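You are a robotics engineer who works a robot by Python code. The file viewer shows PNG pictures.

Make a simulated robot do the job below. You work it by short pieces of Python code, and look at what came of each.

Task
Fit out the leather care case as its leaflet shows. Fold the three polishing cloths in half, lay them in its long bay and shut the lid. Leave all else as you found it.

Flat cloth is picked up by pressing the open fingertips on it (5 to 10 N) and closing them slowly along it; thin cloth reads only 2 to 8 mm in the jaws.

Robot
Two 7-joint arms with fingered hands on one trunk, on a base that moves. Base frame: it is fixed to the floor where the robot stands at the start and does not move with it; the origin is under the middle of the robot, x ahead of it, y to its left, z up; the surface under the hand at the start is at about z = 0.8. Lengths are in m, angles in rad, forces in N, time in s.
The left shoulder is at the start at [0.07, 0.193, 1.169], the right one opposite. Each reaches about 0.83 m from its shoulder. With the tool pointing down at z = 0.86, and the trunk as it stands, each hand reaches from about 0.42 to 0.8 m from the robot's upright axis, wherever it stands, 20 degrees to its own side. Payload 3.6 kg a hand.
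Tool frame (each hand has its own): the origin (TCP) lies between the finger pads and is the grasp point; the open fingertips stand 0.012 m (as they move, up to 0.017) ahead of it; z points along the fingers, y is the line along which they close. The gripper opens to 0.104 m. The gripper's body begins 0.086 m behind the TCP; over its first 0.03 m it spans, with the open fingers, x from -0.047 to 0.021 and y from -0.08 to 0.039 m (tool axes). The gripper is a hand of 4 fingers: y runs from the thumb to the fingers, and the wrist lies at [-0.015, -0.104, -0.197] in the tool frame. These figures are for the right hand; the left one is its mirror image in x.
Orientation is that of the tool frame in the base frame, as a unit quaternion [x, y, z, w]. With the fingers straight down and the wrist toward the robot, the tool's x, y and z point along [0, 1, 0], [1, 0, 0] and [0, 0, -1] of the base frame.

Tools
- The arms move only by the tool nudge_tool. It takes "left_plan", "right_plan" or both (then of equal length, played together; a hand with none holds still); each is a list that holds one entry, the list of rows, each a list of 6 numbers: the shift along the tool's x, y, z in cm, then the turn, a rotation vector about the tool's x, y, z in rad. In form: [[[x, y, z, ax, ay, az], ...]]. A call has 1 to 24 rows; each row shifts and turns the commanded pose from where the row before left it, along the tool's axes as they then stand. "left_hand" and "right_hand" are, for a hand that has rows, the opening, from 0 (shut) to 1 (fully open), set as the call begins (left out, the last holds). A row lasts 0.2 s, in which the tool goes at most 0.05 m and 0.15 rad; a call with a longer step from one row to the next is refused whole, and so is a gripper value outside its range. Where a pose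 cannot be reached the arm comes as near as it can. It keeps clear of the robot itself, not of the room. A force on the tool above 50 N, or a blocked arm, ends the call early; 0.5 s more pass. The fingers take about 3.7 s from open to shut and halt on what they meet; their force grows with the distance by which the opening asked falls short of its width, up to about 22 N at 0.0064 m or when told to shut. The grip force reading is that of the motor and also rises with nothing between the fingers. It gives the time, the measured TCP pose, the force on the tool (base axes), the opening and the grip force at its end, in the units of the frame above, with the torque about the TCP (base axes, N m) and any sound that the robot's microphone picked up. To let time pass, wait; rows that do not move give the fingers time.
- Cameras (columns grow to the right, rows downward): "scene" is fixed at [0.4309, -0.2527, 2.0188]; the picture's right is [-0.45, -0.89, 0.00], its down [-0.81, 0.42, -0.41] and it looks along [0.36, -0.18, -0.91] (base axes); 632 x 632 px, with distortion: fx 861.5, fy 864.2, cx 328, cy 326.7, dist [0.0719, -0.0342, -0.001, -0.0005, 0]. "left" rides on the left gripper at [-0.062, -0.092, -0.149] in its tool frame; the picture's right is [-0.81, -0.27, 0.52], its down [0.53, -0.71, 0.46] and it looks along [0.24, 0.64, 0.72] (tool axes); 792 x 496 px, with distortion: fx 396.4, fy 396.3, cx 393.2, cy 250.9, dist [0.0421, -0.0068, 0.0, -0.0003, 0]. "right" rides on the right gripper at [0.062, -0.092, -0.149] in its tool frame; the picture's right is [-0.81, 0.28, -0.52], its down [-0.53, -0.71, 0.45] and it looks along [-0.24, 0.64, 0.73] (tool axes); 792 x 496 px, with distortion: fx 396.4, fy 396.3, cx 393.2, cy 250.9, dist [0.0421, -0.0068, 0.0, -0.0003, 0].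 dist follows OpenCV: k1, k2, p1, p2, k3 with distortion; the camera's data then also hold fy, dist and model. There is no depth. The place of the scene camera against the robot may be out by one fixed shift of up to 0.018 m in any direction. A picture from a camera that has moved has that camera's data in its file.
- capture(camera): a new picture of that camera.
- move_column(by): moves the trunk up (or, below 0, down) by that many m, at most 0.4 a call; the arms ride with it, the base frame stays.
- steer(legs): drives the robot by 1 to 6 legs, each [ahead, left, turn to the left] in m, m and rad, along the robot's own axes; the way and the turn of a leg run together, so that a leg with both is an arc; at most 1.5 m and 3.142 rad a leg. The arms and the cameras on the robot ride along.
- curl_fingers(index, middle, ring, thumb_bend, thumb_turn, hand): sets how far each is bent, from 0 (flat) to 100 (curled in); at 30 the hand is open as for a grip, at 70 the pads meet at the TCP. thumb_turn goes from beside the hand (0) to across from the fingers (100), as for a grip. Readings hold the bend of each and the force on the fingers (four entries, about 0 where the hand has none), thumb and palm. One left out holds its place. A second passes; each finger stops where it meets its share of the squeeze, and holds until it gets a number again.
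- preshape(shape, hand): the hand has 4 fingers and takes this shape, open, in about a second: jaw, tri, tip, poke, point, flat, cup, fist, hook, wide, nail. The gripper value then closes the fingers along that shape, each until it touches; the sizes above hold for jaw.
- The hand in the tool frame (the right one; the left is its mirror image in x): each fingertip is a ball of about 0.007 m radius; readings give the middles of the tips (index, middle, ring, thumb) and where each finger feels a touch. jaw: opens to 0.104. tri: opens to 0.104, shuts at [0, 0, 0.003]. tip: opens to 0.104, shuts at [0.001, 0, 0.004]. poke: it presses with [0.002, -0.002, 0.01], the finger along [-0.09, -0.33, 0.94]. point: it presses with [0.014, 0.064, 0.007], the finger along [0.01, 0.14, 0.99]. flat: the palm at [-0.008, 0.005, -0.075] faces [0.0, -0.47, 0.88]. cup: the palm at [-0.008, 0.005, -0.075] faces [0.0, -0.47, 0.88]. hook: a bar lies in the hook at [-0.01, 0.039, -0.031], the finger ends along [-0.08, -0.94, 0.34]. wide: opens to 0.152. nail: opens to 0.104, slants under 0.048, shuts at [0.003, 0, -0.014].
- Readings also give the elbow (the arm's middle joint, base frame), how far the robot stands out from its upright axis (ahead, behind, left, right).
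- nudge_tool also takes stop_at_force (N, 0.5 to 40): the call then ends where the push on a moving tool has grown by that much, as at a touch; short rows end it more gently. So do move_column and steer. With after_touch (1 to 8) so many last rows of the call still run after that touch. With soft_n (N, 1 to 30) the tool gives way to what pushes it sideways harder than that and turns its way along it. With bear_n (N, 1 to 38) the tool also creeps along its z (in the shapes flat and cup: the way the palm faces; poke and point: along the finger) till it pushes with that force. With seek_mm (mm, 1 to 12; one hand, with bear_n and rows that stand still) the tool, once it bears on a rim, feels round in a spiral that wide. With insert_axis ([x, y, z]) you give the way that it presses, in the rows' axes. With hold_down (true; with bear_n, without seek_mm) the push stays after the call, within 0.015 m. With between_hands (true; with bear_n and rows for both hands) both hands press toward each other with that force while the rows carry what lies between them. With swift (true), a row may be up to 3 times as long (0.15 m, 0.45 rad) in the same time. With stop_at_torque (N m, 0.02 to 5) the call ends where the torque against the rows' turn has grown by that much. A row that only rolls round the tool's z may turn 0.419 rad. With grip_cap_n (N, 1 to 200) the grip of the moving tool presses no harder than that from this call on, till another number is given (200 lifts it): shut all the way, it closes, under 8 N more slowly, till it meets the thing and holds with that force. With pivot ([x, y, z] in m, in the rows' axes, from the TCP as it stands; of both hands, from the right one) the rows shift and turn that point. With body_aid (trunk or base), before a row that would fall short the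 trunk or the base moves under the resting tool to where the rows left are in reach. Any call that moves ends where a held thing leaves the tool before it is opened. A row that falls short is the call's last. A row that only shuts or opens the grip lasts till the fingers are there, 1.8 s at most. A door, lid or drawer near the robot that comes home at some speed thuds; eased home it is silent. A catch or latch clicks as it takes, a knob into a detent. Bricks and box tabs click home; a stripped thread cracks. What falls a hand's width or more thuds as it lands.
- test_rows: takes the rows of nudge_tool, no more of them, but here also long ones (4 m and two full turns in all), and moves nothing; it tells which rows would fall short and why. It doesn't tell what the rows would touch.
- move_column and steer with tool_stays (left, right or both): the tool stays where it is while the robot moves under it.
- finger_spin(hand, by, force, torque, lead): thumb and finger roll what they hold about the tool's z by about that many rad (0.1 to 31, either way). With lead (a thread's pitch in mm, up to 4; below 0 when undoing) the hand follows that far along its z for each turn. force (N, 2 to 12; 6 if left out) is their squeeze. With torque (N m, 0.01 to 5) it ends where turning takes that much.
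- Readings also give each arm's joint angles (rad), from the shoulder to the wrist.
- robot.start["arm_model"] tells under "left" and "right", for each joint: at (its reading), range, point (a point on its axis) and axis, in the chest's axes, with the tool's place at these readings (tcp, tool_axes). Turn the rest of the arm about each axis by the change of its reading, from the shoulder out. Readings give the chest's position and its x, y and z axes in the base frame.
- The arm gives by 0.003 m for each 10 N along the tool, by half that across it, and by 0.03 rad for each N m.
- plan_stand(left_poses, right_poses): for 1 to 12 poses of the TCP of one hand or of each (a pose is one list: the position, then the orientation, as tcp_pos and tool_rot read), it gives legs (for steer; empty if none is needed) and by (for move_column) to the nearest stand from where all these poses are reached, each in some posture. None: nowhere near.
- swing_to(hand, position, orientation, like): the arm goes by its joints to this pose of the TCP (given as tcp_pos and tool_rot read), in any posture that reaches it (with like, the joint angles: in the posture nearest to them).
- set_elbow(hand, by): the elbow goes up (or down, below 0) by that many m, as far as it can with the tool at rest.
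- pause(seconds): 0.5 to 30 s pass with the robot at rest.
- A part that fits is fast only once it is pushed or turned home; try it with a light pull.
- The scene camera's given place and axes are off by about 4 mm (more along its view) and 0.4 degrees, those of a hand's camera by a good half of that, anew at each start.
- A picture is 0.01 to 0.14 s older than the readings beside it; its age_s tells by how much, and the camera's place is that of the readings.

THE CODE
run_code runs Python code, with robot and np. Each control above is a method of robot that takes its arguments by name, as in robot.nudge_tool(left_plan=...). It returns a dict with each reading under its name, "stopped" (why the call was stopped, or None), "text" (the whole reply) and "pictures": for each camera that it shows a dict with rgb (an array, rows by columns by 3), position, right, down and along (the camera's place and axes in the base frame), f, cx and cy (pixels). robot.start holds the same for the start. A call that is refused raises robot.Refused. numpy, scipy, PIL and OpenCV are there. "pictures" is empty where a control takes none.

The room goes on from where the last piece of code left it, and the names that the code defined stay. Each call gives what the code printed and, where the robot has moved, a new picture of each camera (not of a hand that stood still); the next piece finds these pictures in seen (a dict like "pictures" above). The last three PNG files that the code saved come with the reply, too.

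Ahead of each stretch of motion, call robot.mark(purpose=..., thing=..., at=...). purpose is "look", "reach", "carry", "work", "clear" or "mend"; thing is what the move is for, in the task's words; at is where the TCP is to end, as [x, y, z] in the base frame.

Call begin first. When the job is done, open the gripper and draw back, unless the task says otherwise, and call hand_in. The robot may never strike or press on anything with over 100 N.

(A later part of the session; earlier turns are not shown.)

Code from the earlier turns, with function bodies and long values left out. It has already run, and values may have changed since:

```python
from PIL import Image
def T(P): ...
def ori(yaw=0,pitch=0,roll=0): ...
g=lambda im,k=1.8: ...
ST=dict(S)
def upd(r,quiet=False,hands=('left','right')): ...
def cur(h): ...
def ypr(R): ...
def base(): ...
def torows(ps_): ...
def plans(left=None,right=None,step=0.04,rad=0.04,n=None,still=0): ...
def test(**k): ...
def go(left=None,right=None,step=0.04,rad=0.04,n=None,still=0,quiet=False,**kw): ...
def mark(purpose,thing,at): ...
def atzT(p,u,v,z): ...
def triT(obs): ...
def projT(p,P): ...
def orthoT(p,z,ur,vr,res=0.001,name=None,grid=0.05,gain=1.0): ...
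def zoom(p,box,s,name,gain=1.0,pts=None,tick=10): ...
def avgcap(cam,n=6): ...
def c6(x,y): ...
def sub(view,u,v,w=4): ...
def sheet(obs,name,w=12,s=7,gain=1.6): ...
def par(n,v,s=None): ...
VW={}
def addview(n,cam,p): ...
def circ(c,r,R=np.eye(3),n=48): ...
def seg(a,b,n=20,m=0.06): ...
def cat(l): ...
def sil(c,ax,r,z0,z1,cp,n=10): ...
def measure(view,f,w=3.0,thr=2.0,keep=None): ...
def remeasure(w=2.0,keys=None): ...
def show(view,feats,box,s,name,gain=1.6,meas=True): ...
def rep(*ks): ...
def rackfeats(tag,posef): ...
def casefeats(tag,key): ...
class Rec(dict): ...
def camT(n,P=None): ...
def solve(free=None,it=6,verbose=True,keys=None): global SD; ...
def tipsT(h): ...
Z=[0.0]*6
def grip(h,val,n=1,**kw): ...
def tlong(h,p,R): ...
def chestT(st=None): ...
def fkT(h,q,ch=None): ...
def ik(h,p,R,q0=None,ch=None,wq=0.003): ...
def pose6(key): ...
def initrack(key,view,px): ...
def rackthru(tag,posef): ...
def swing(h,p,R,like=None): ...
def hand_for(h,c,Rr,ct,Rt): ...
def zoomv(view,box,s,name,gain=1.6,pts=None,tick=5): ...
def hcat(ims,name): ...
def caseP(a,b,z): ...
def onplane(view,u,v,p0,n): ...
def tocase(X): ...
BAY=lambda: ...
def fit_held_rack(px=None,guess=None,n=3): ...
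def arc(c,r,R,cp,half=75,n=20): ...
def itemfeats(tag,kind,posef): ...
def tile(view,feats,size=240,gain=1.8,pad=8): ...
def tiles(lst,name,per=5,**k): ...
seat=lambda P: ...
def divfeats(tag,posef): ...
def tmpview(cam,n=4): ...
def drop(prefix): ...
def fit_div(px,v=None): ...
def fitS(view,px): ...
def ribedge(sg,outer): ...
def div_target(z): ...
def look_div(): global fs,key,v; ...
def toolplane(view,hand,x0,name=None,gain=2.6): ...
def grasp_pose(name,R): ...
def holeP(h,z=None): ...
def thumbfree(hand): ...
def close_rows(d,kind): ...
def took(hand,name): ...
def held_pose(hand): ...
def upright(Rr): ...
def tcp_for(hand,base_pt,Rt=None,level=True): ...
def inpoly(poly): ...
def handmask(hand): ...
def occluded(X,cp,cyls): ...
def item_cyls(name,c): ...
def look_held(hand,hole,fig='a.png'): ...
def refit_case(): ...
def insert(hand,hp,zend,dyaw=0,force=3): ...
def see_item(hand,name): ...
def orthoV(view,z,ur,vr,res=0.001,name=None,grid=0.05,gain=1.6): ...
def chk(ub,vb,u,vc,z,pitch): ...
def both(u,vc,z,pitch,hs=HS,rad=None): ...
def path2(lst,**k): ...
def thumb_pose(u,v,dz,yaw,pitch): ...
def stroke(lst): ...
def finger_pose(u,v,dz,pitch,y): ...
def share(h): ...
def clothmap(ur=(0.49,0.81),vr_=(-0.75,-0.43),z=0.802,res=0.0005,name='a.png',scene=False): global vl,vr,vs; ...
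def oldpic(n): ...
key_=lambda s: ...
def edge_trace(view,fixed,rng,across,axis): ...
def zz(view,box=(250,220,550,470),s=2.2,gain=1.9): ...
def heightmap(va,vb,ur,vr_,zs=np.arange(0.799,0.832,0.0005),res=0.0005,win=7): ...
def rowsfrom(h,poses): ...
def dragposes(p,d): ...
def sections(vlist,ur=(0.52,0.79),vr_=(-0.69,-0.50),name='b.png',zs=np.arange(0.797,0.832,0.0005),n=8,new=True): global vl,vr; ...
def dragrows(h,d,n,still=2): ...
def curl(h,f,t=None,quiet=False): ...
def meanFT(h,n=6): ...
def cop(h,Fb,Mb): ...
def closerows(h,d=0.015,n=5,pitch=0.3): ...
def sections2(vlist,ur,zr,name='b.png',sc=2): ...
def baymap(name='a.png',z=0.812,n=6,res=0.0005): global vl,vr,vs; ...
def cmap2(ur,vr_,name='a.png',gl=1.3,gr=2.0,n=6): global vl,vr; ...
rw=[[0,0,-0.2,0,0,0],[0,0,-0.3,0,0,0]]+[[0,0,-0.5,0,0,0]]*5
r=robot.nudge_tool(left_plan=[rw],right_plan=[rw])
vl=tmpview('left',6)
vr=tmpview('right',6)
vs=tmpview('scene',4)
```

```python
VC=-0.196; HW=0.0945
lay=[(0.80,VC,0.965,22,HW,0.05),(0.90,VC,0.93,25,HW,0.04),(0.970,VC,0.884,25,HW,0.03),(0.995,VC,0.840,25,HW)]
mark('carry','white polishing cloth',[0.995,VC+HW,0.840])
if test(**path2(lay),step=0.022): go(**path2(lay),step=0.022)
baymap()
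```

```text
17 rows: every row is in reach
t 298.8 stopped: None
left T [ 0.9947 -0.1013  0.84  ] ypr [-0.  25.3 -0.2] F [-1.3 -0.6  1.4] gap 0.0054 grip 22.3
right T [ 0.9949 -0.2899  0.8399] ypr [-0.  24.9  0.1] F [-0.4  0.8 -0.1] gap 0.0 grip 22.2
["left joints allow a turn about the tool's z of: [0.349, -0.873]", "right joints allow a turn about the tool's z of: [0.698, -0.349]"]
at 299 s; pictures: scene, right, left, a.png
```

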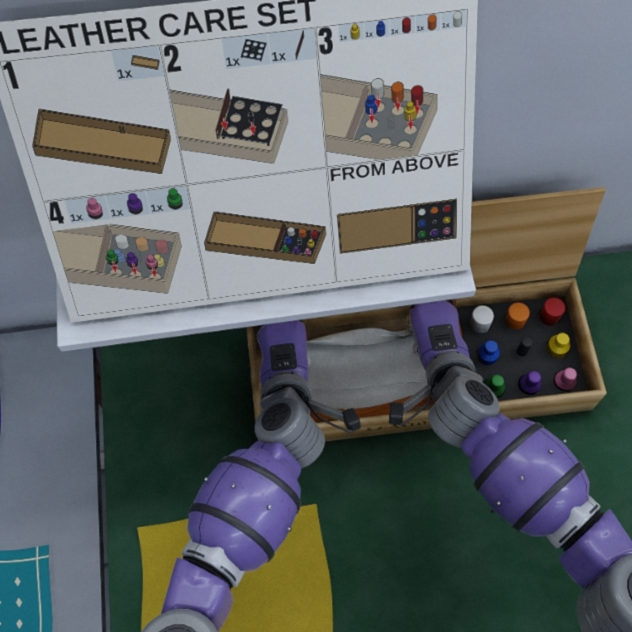

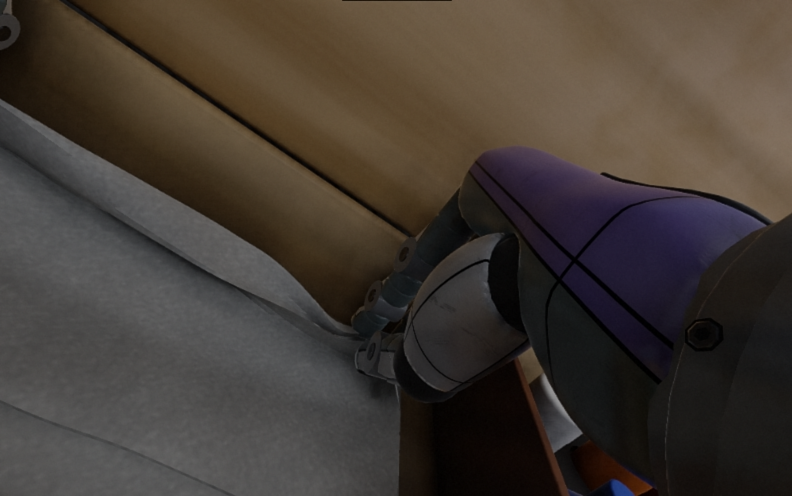

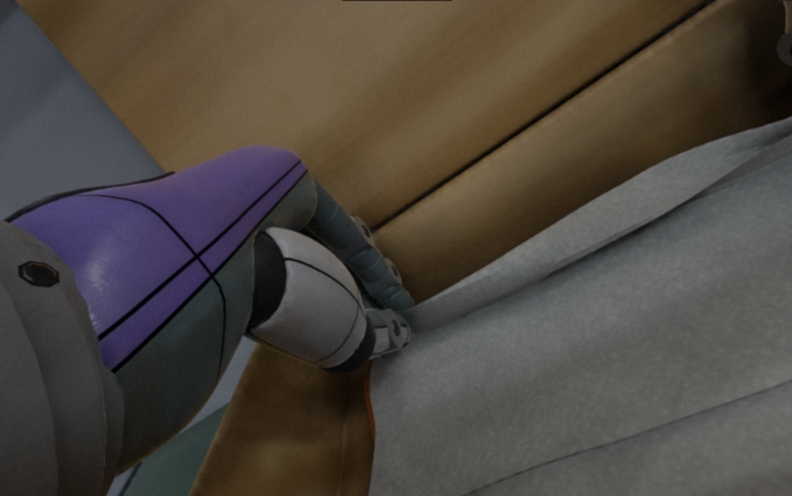

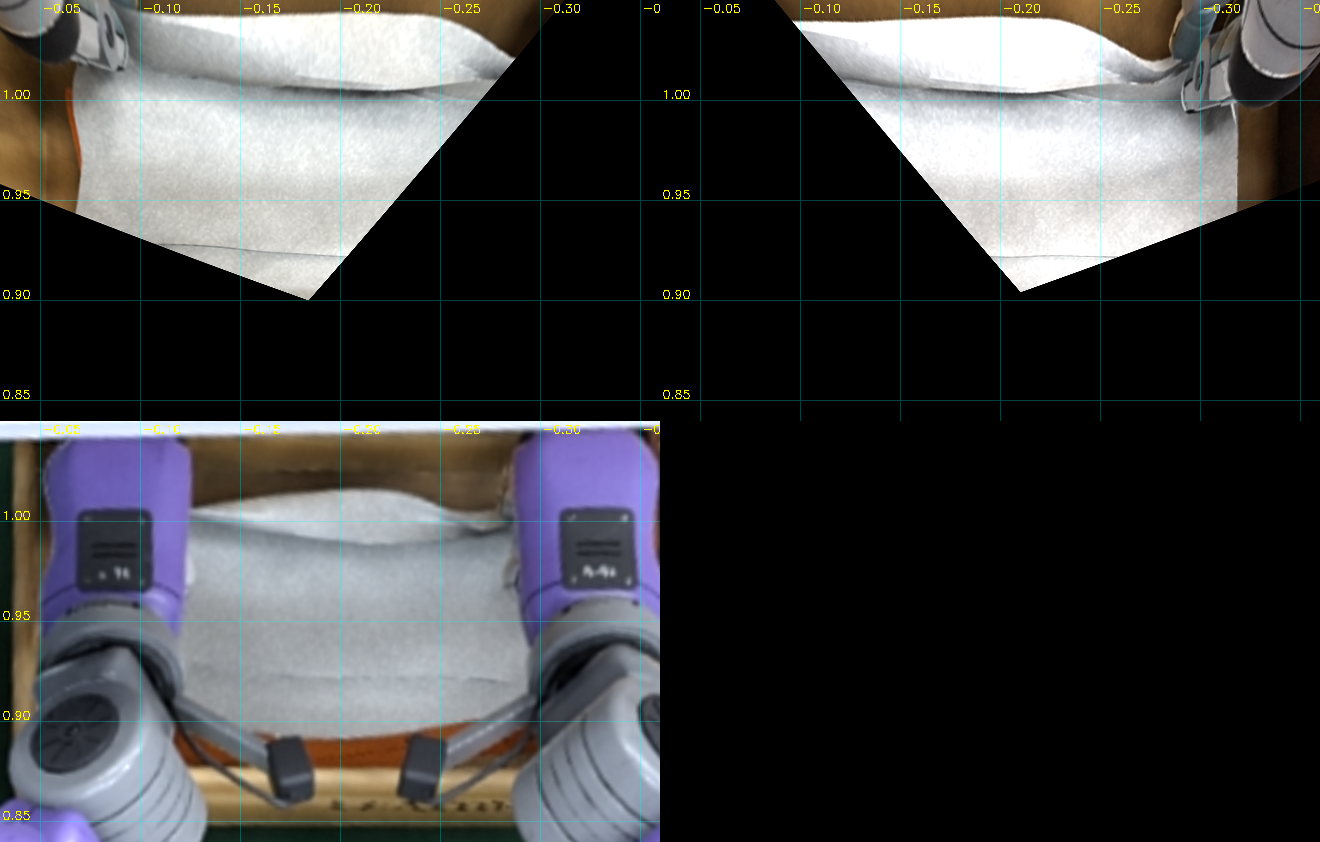

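```python
mark('clear','white polishing cloth',[0.945,VC+0.092,0.85])
pth=[(0.989,VC,0.841,25,HW,0.004),(0.982,VC,0.868,21,HW,0.012),(0.950,VC,0.868,5,0.092,0.012),(0.943,VC,0.845,-1.5,0.092)]
if test(**path2(pth+[(0.943,VC,0.824,-1.5,0.092),(0.916,VC,0.824,-1.5,0.092)]),n=16):
    go(**path2(pth),n=12,left_hand=0.15,right_hand=0.15)
    baymap(z=0.814)
```

```text
16 rows: every row is in reach
t 301.7 stopped: None
left T [ 0.9435 -0.1036  0.8448] ypr [ 0.4 -1.6  0.1] F [0.2 0.2 0. ] gap 0.0159 grip 0.0
right T [ 0.9431 -0.2886  0.8454] ypr [ 0.1 -1.4  0.2] F [ 0.1 -0.2  0.2] gap 0.0159 grip 0.1
["left joints allow a turn about the tool's z of: [0.349, -0.524]", "right joints allow a turn about the tool's z of: [0.349, -0.349]"]
at 302 s; pictures: scene, right, left, a.png
```

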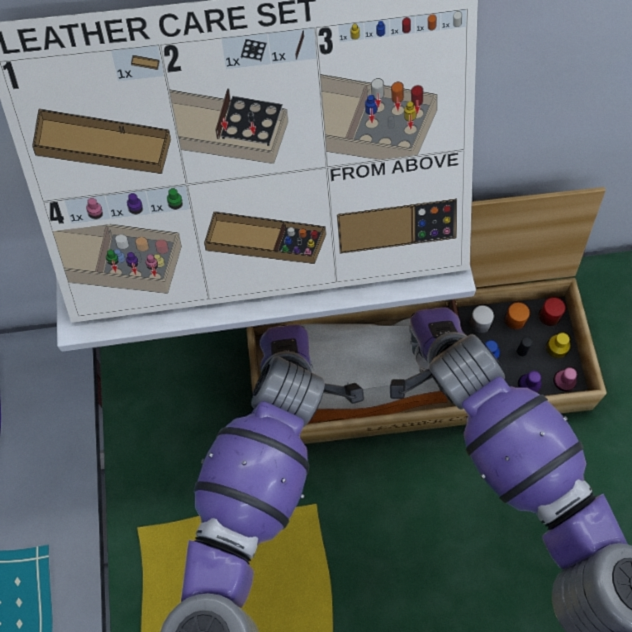

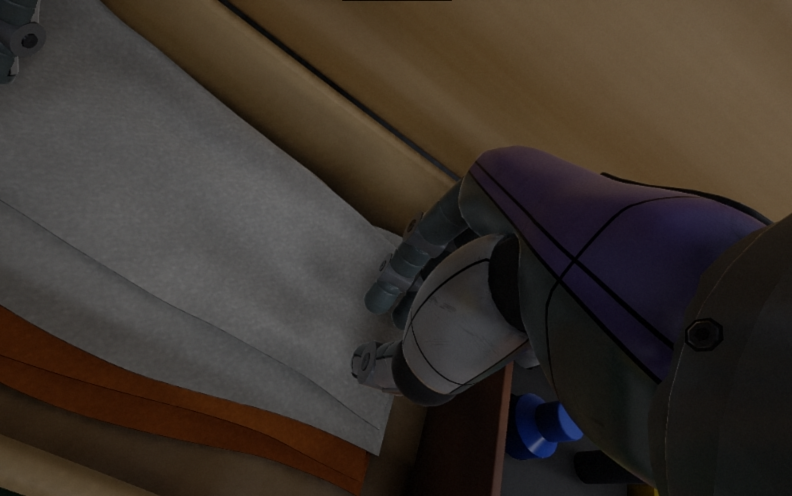

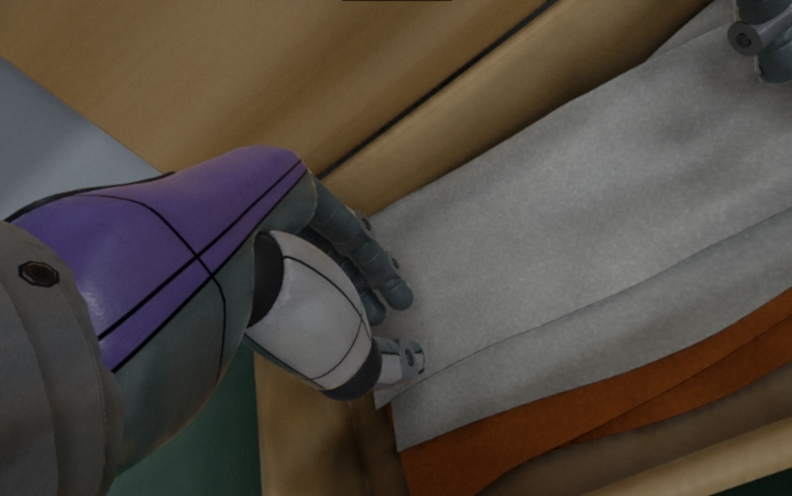

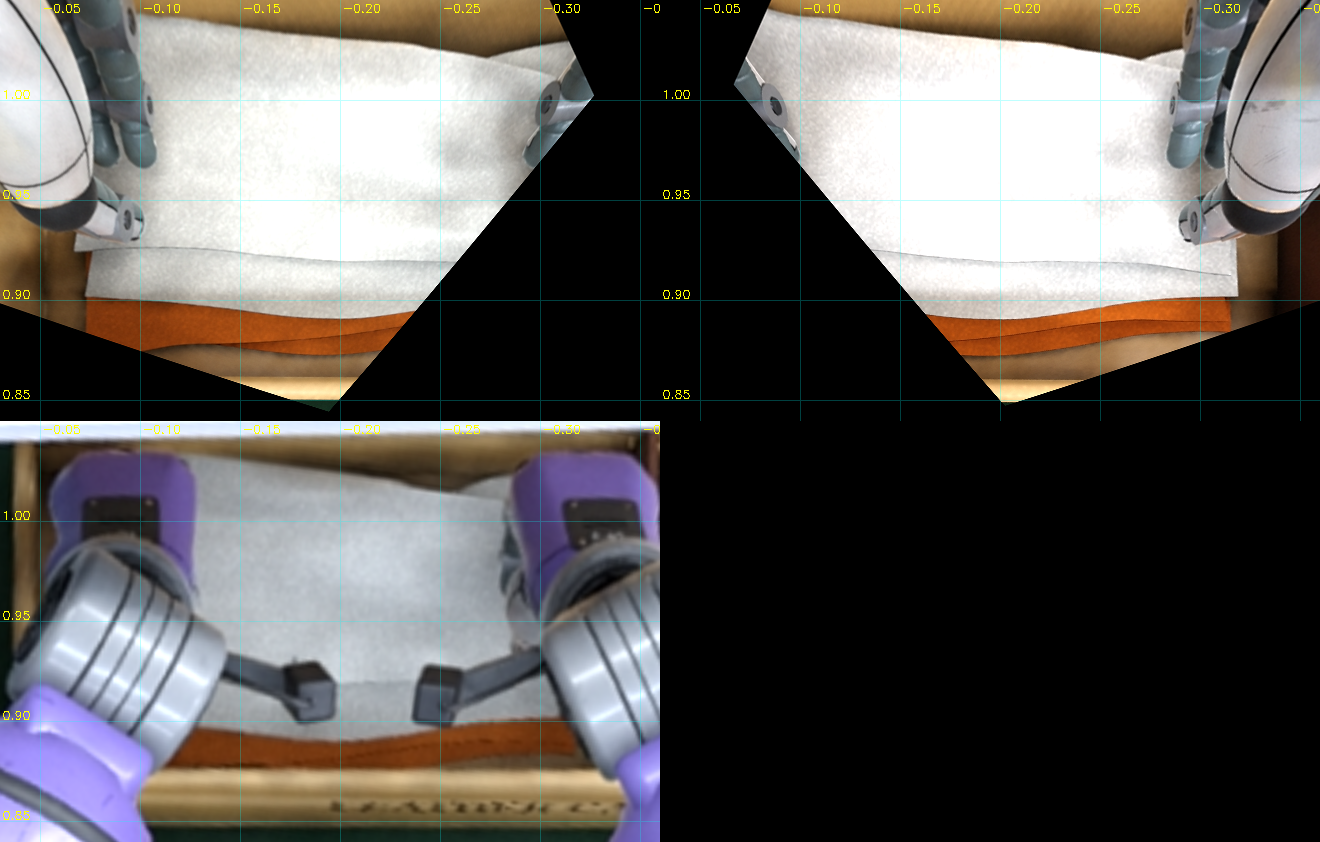

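```python
mark('work','white polishing cloth',[0.915,-0.104,0.825])
pl,Rl=cur('left'); pr,Rr=cur('right')
go(left=[(np.array([pl[0],pl[1]-0.002,0.829]),ori(0,-2.5))],right=[(np.array([pr[0],pr[1],0.829]),ori(0,-2.5))],n=3)
r=robot.nudge_tool(left_plan=[dragrows('left',[-0.029,-0.003,0],7,2)],right_plan=[dragrows('right',[-0.021,-0.001,0],7,2)],bear_n=3); upd(r)
for h in('left','right'): print(h,share(h),r.get(h+'_touch'),'\n',tipsT(h).round(4))
baymap(z=0.814)
```

```text
t 302.7 stopped: None
left T [ 0.9428 -0.1062  0.8284] ypr [-0.2 -2.7  0.2] F [ 0.2 -0.  -0.2] gap 0.0159 grip 0.1
right T [ 0.9428 -0.288   0.8292] ypr [-0.  -2.4 -0.2] F [-0.   0.1 -0.1] gap 0.0159 grip 0.1
["left joints allow a turn about the tool's z of: [0.349, -0.349]", "right joints allow a turn about the tool's z of: [0.349, -0.349]"]
t 305.0 stopped: None
left T [ 0.9144 -0.109   0.8237] ypr [-0.2 -2.4  0.1] F [ 1.9 -0.8  3.4] gap 0.0154 grip 0.0
right T [ 0.9217 -0.2888  0.8238] ypr [-0.  -2.1 -0.2] F [1.7 0.1 2.6] gap 0.0165 grip 0.1
["left joints allow a turn about the tool's z of: [0.698, -0.698]", "right joints allow a turn about the tool's z of: [0.698, -0.698]"]
left 0.0136 None 
 [[ 0.9291 -0.1149  0.8192]
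 [ 0.9289 -0.0971  0.8186]
 [ 0.9294 -0.0811  0.823 ]
 [ 0.8982 -0.1096  0.8211]]
right 0.0151 None 
 [[ 0.9359 -0.283   0.8192]
 [ 0.9361 -0.3001  0.8204]
 [ 0.9368 -0.3166  0.8235]
 [ 0.9054 -0.2895  0.8214]]
at 305 s; pictures: scene, right, left, a.png
```

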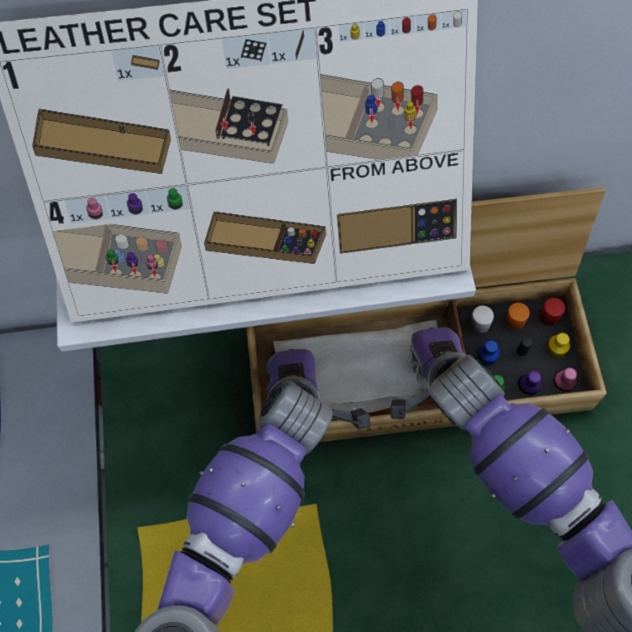

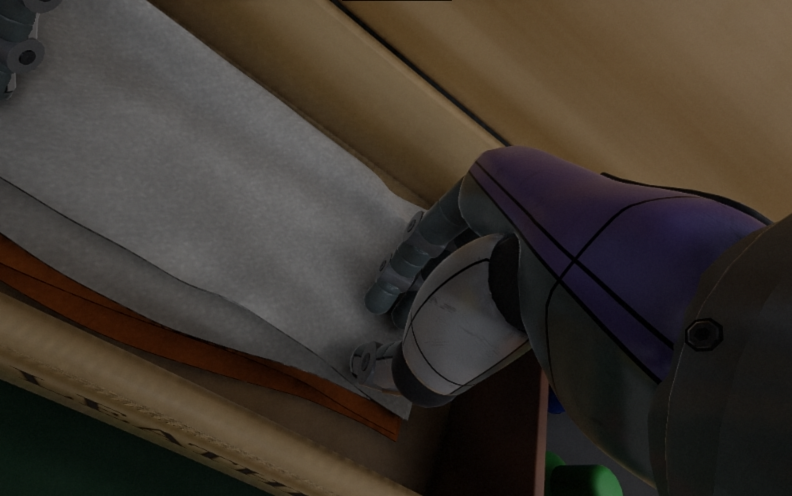

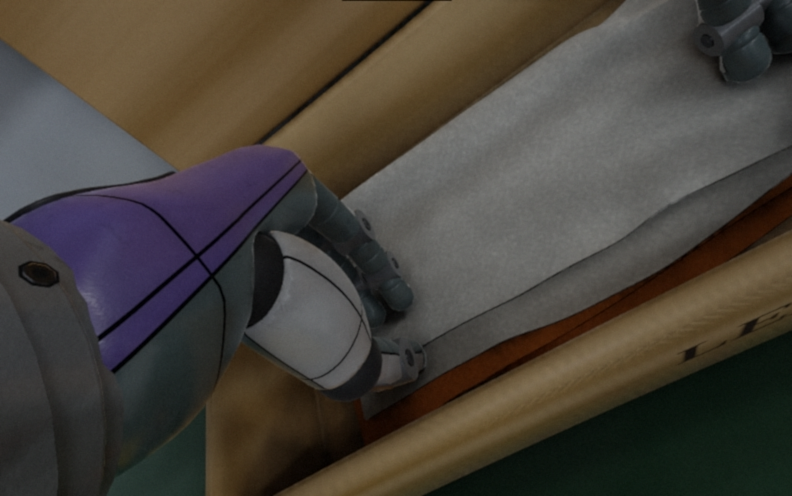

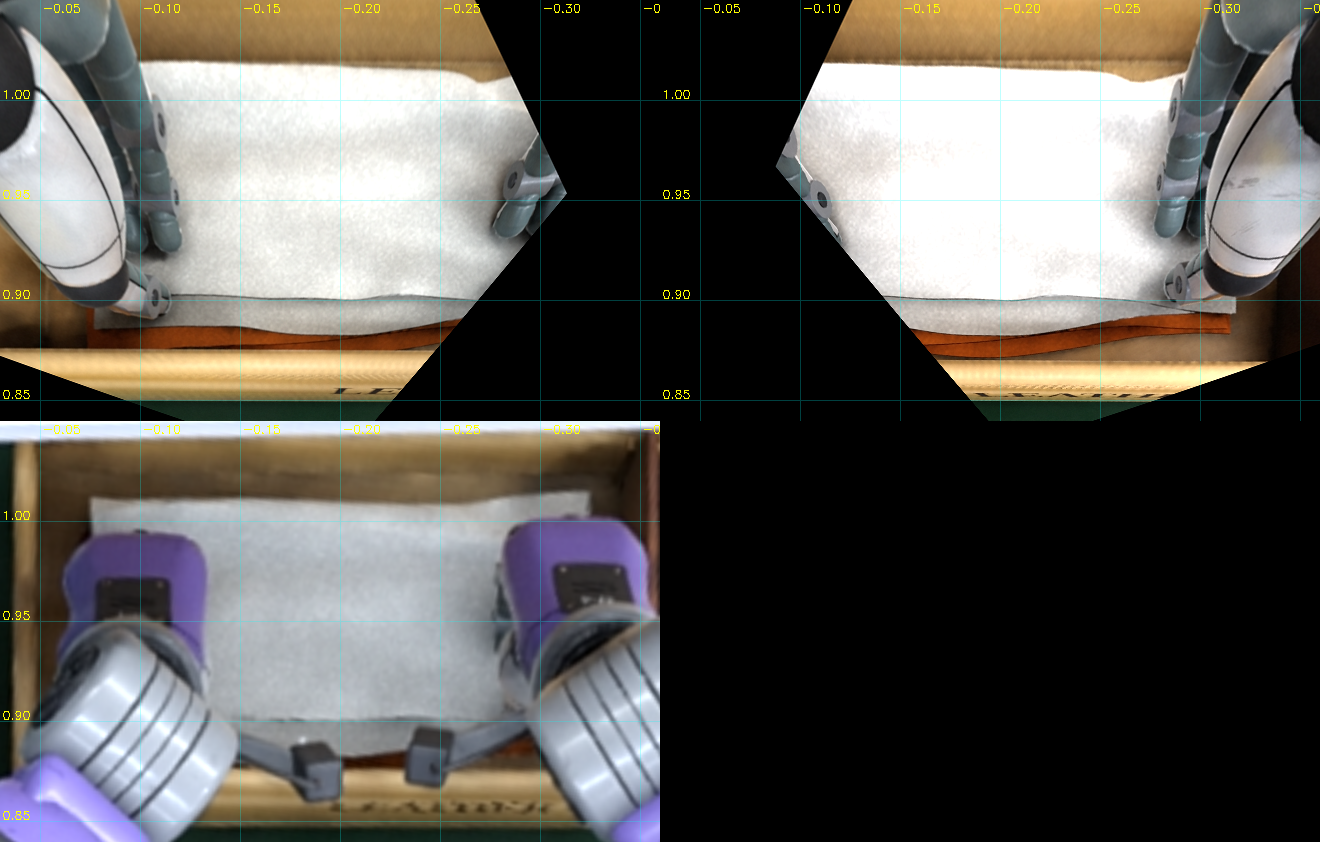

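```python
pl,Rl=cur('left'); pr,Rr=cur('right'); Rp=ori(0,-2)
YL=np.array([0.640,0.107,0.85]); YR=np.array([0.640,-0.083,0.85])
k=dict(left=[(pl+[0.006,0,0.03],Rl,0.01),(np.array([0.915,-0.10,0.915]),ori(0,10),0.03),(np.array([0.74,0.04,0.915]),ori(0,2),0.08),(YL,Rp)],
       right=[(pr+[0.004,0,0.03],Rr,0.01),(np.array([0.915,-0.29,0.915]),ori(0,10),0.03),(np.array([0.74,-0.15,0.915]),ori(0,2),0.08),(YR,Rp)])
ok=test(left=k['left']+[(YL+[0,0,-0.037],Rp),(YL+[-0.04,0,-0.037],Rp)],right=k['right']+[(YR+[0,0,-0.037],Rp),(YR+[-0.04,0,-0.037],Rp)],n=24)
ch=chestT()
for h,p_ in(('left',YL),('right',YR)):
    q,e=ik(h,p_+[-0.04,0,-0.037],Rp,ST[h+'_joint angles'],ch); print(h,q.round(2),e,fkT(h,q,ch)[2][3].round(3))
print(base(),ch)
```

```text
24 rows: every row is in reach
left [ 1.95  1.62 -1.6   2.37  0.9  -0.99  0.96] 0.00010218251986171642 [0.28  0.299 1.069]
right [ 1.71  0.01 -1.4   1.93  0.55 -1.96  1.6 ] 9.836400416315925e-05 [ 0.546 -0.375  0.94 ]
(np.float64(0.18120132707913073), np.float64(-0.20488135362878168), np.float64(-0.005934149601134087)) (array([ 0.2474, -0.2063,  1.0835]), array([[ 0.8276,  0.0051,  0.5613],
       [-0.0041,  1.    , -0.003 ],
       [-0.5613,  0.0001,  0.8276]]))
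at 305 s; pictures: scene
```

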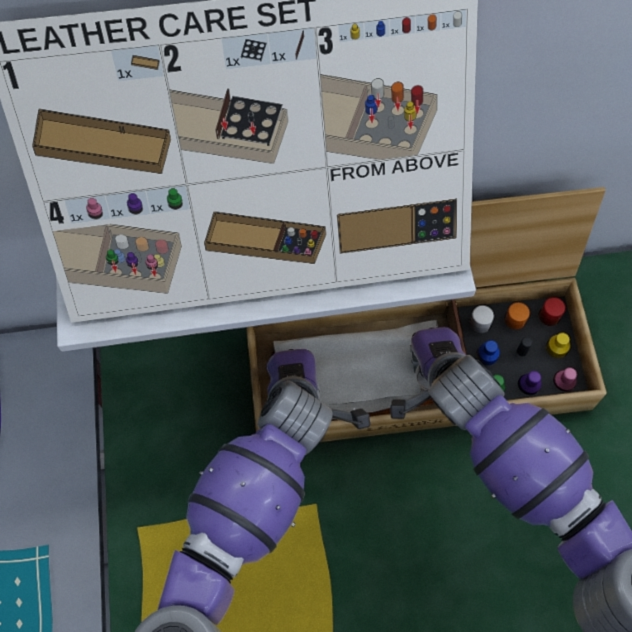

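```python
mark('reach','yellow polishing cloth',YL)
go(**k,n=19)
print(ST['left_joint angles'],ST['right_joint angles'],T(ST['left_elbow']),T(ST['right_elbow']))
clothmap(ur=(0.49,0.81),vr_=(-0.145,0.175),name='a.png',scene=True)
Image.fromarray(orthoV(vs,0.814,(0.84,1.05),(-0.36,-0.03),0.0004,gain=1.4)).save('b.png')
```

```text
t 309.2 stopped: None
left T [0.6396 0.1079 0.8492] ypr [ 0.1 -1.9  0.1] F [0.  0.  0.1] gap 0.0154 grip 0.0
right T [ 0.6394 -0.0835  0.8507] ypr [-0.2 -2.   0.1] F [-0.3 -0.   0. ] gap 0.0165 grip 0.1
["left joints allow a turn about the tool's z of: [3.665, -2.094]", "right joints allow a turn about the tool's z of: [1.222, -3.142]"]
[2.016, 1.52, -1.496, 2.262, 1.058, -1.089, 0.874] [1.988, 0.042, -1.475, 1.841, 0.806, -1.796, 1.667] [0.3114 0.2964 1.067 ] [ 0.572  -0.3845  1.018 ]
at 309 s; pictures: scene, right, left, a.png, b.png
```

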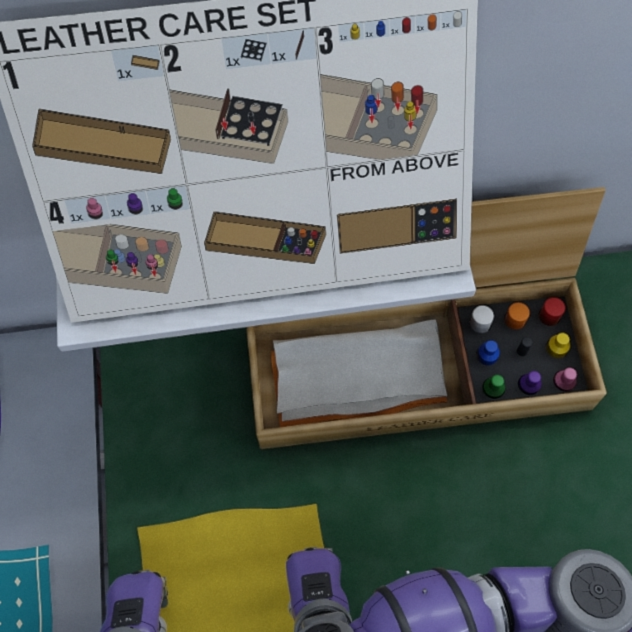

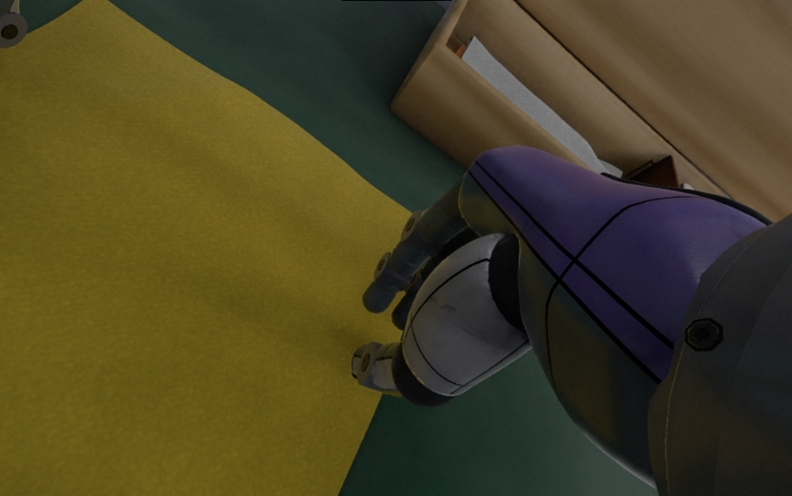

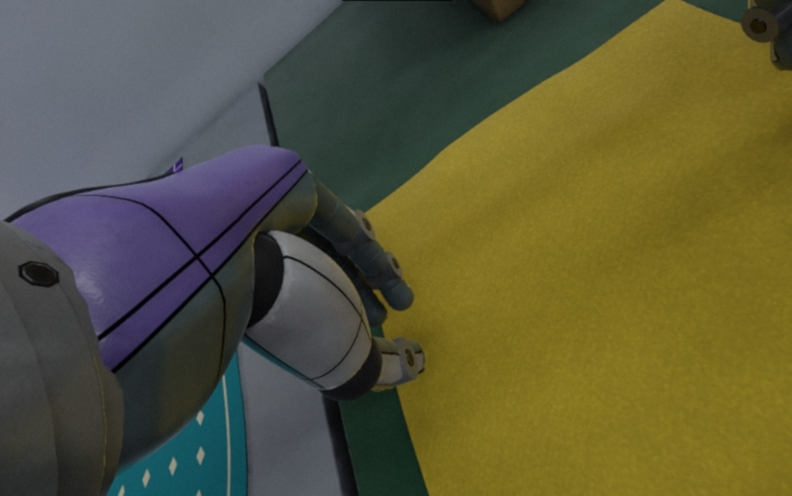

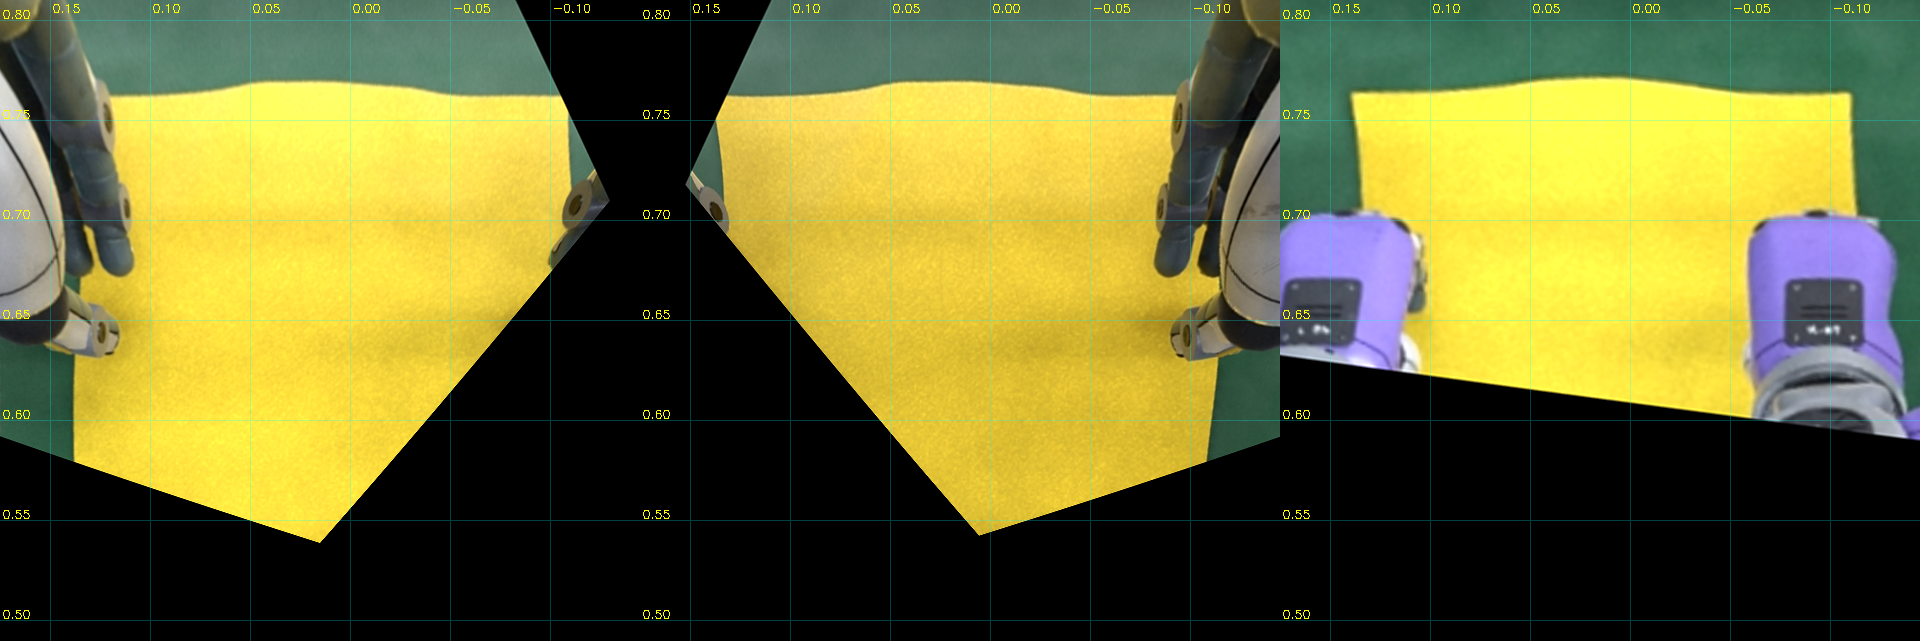

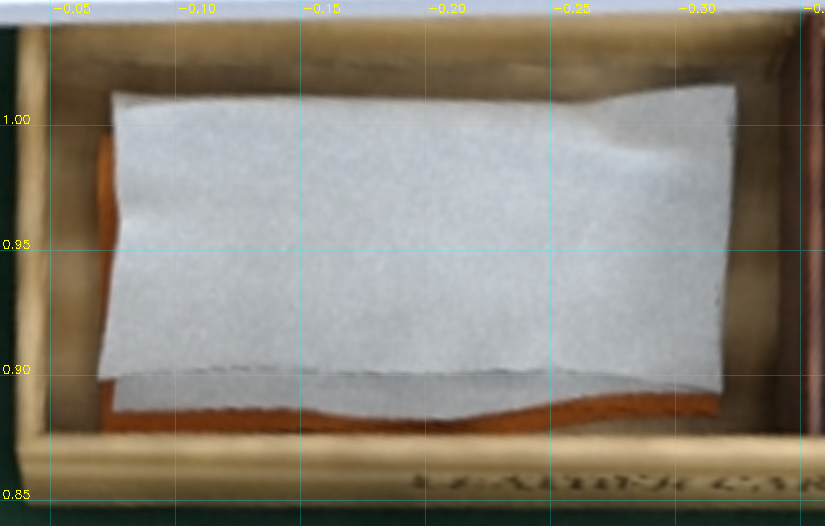

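```python
mark('work','yellow polishing cloth',[0.617,0.105,0.813])
Rp=ori(0,-2.2)
go(left=[(np.array([0.649,0.105,0.8152]),Rp)],right=[(np.array([0.649,-0.084,0.8152]),Rp)],n=4,left_hand=0.28,right_hand=0.28)
print(tipsT('left').round(4),tipsT('right').round(4))
r=robot.nudge_tool(left_plan=[dragrows('left',[-0.034,0,0],9)],right_plan=[dragrows('right',[-0.034,0,0],9)],bear_n=5); upd(r)
for h in('left','right'): print(h,share(h),'\n',tipsT(h).round(4))
cmap2((0.47,0.79),(-0.145,0.175),gl=1.4,gr=1.7)
sections((0.08,0.06,0.04,0.01,-0.01,-0.035,-0.055),ur=(0.51,0.77),vr_=(-0.085,0.11),new=False)
Image.fromarray(np.hstack([zoomv(vl,(330,250,490,440),4,None,gain=1.5),zoomv(vr,(300,250,460,440),4,None,gain=2.0)])).save('c.png')
```

```text
t 310.4 stopped: None
left T [0.6486 0.105  0.8151] ypr [ 0.1 -2.5 -0.4] F [ 0.3  0.  -0.1] gap 0.0284 grip 0.1
right T [ 0.6488 -0.0845  0.815 ] ypr [ 0.4 -2.7  0.2] F [-0.1 -0.  -0.1] gap 0.0294 grip 0.1
["left joints allow a turn about the tool's z of: [3.665, -2.094]", "right joints allow a turn about the tool's z of: [1.396, -3.142]"]
[[0.6693 0.0995 0.8099]
 [0.6693 0.1166 0.8102]
 [0.671  0.1333 0.8136]
 [0.6255 0.1054 0.8129]] [[ 0.671  -0.078   0.8106]
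 [ 0.6706 -0.0955  0.8114]
 [ 0.6707 -0.1116  0.8138]
 [ 0.6261 -0.0847  0.8134]]
t 313.2 stopped: None
left T [0.6155 0.1043 0.8131] ypr [ 0.  -2.2 -0.3] F [ 2.2 -0.6  3.1] gap 0.0308 grip 0.1
right T [ 0.6165 -0.0842  0.8134] ypr [ 0.3 -1.9  0.2] F [3.3 0.2 6.5] gap 0.0302 grip 0.0
["left joints allow a turn about the tool's z of: [3.84, -1.92]", "right joints allow a turn about the tool's z of: [1.396, -3.665]"]
left 0.022 
 [[0.6339 0.0982 0.8094]
 [0.6384 0.1156 0.8083]
 [0.638  0.1326 0.8118]
 [0.5924 0.1048 0.8108]]
right 0.0367 
 [[ 0.6404 -0.0783  0.8075]
 [ 0.6363 -0.0953  0.8098]
 [ 0.6383 -0.1114  0.8125]
 [ 0.5938 -0.0844  0.8115]]
at 314 s; pictures: scene, right, left, a.png, b.png, c.png
```

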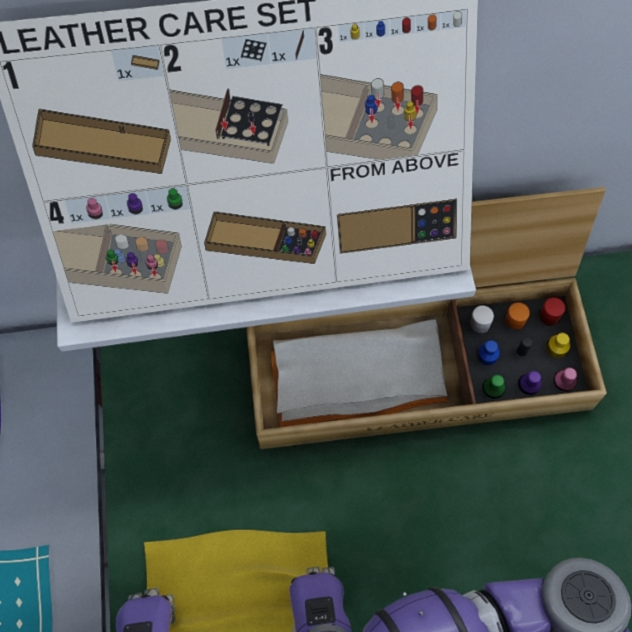

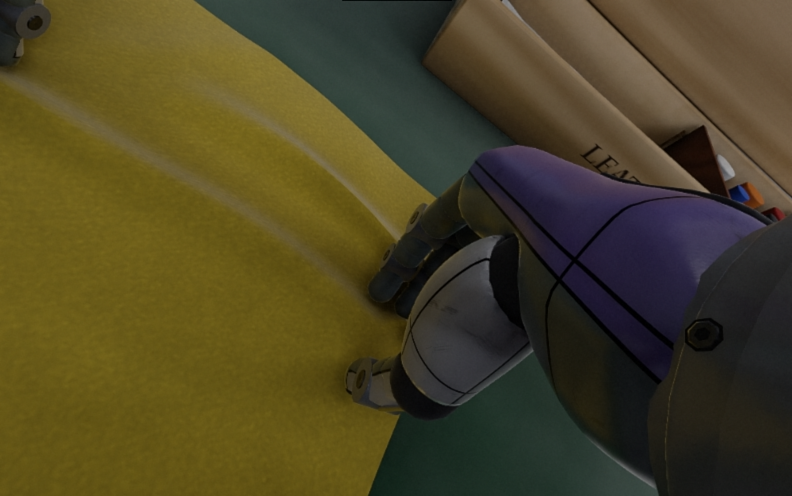

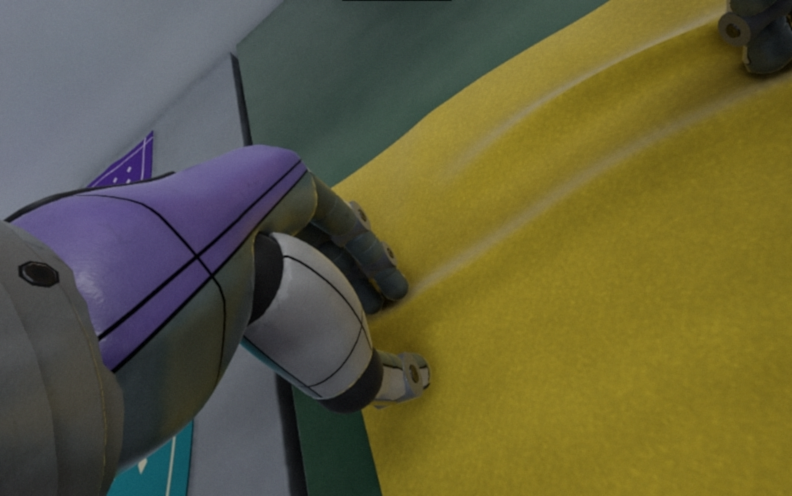

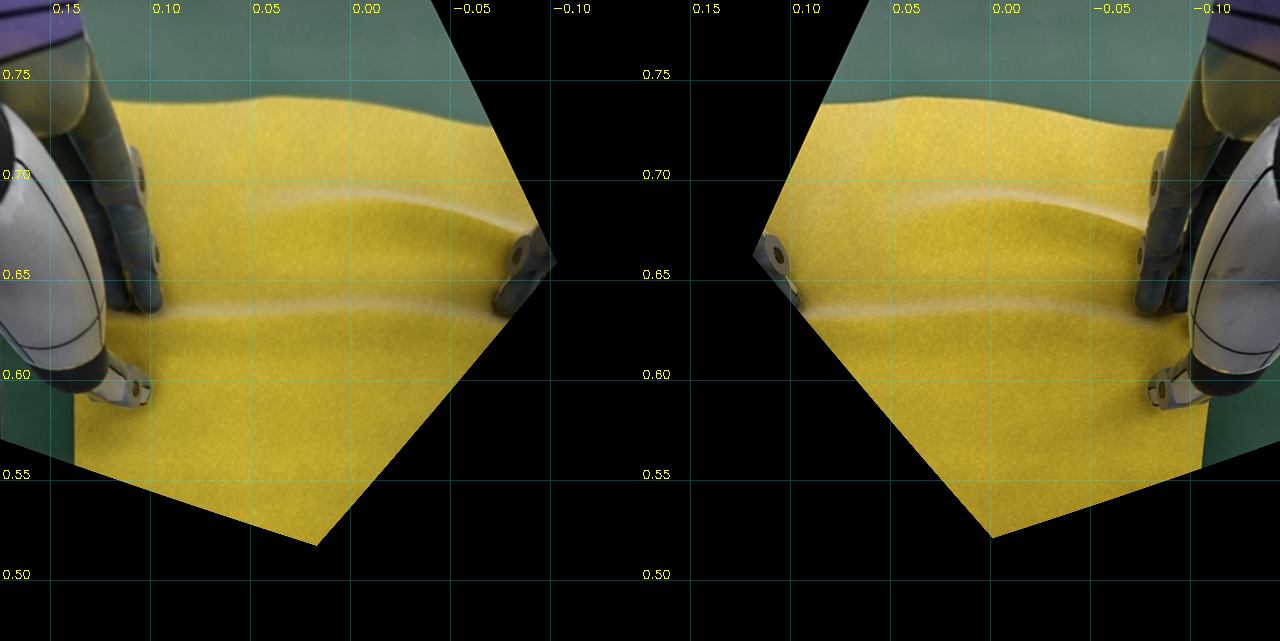

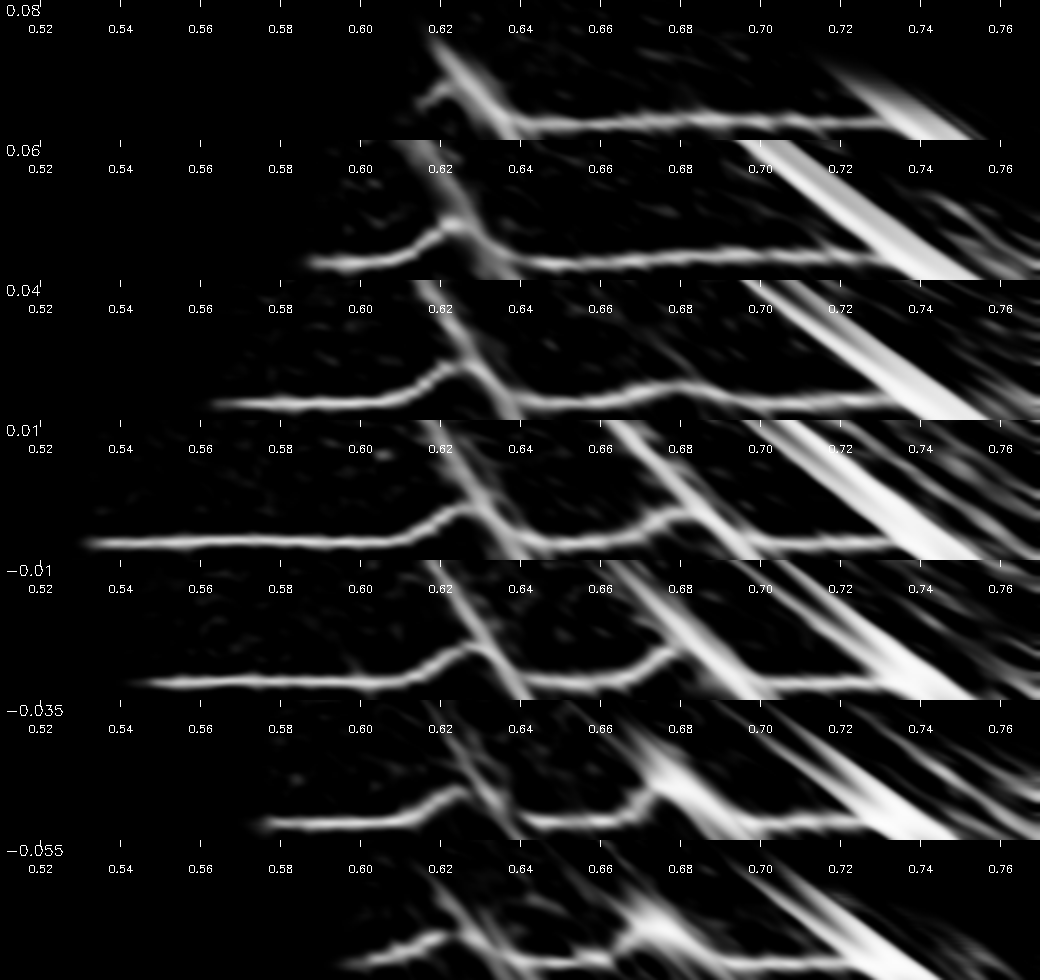

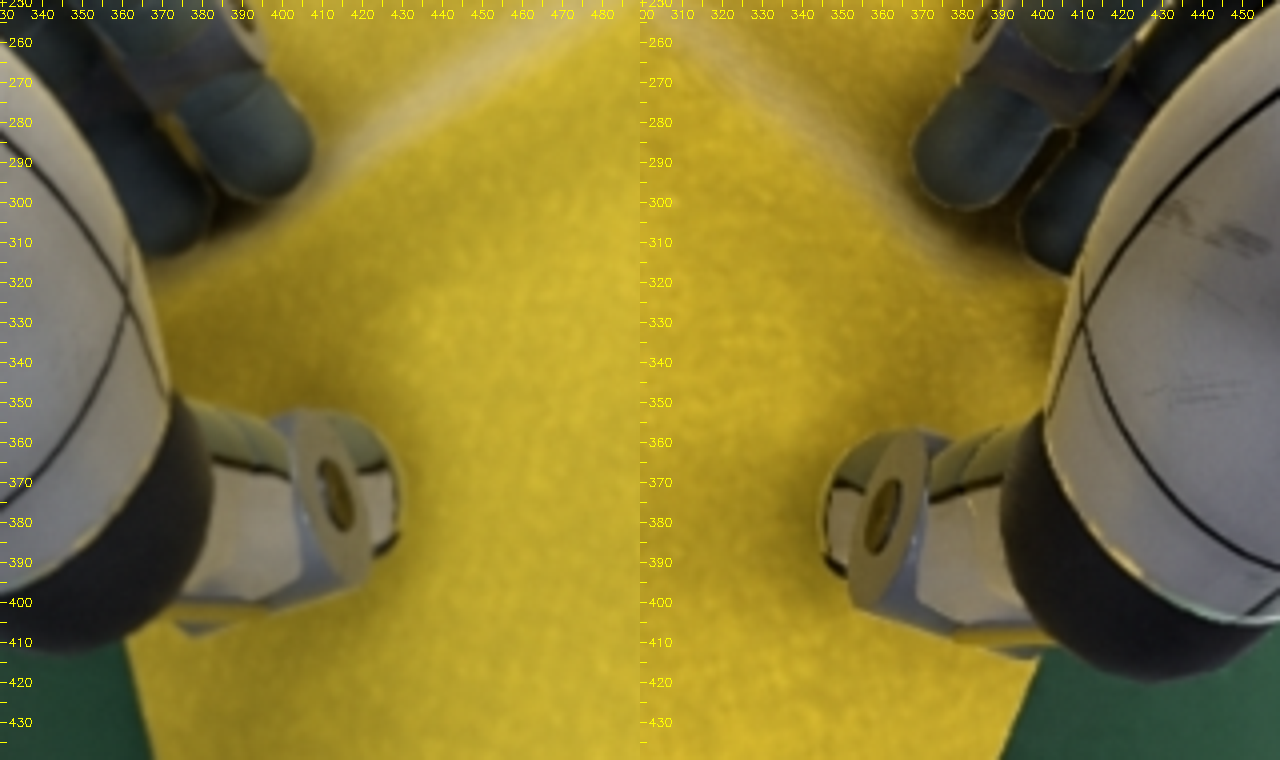

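```python
mark('work','yellow polishing cloth',[0.626,0.104,0.812])
def tiprows(h,pitch):
    p,R=cur(h); y0,p0,r0=ypr(R); return torows([(p,R),(p+[0,0,-0.0004],ori(y0,pitch,r0))])+[Z]
r=robot.nudge_tool(left_plan=[tiprows('left',1.0)],right_plan=[tiprows('right',1.0)],bear_n=5); upd(r)
for h in('left','right'): print(h,share(h),'\n',tipsT(h).round(4))
r=robot.nudge_tool(left_plan=[dragrows('left',[0.010,0,0],4,0)],right_plan=[dragrows('right',[0.010,0,0],4,0)],bear_n=5,left_hand=0.11,right_hand=0.11); upd(r)
for h in('left','right'): print(h,share(h),'\n',tipsT(h).round(4))
cmap2((0.47,0.79),(-0.145,0.175),gl=1.4,gr=1.7)
sections((0.08,0.06,0.04,0.01,-0.01,-0.035,-0.055),ur=(0.51,0.77),vr_=(-0.085,0.11),new=False)
Image.fromarray(np.hstack([zoomv(vl,(330,250,490,440),4,None,gain=1.5),zoomv(vr,(300,250,460,440),4,None,gain=2.0)])).save('c.png')
```

```text
t 314.6 stopped: None
left T [0.6148 0.1041 0.8122] ypr [-0.2  0.8 -0.1] F [ 1.7 -0.1  4.2] gap 0.03 grip 0.1
right T [ 0.6147 -0.0843  0.8124] ypr [ 0.3  0.3 -0.1] F [ 0.6 -0.1  4.8] gap 0.0294 grip 0.0
["left joints allow a turn about the tool's z of: [3.84, -1.92]", "right joints allow a turn about the tool's z of: [1.396, -3.84]"]
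left -0.0108 
 [[0.6357 0.0983 0.8081]
 [0.6342 0.1153 0.8079]
 [0.6374 0.1324 0.8121]
 [0.593  0.104  0.8102]]
right 0.0066 
 [[ 0.6335 -0.0783  0.8086]
 [ 0.6373 -0.095   0.8082]
 [ 0.6366 -0.1115  0.8125]
 [ 0.5932 -0.0846  0.8089]]
t 315.9 stopped: None
left T [0.6244 0.1046 0.8111] ypr [-0.2  0.7 -0.2] F [ 0.1 -0.2  0.6] gap 0.01 grip 7.3
right T [ 0.624  -0.0845  0.8109] ypr [ 0.3  0.3 -0.2] F [-0.5  0.2  0.5] gap 0.0124 grip 12.6
["left joints allow a turn about the tool's z of: [3.84, -1.92]", "right joints allow a turn about the tool's z of: [1.396, -3.665]"]
left -0.0057 
 [[0.6327 0.0991 0.808 ]
 [0.6307 0.1154 0.8091]
 [0.6315 0.1325 0.8118]
 [0.6188 0.1033 0.8114]]
right 0.1298 
 [[ 0.6337 -0.0797  0.809 ]
 [ 0.6335 -0.0951  0.8089]
 [ 0.633  -0.1113  0.8108]
 [ 0.6205 -0.0848  0.8124]]
at 316 s; pictures: scene, right, left, a.png, b.png, c.png
```

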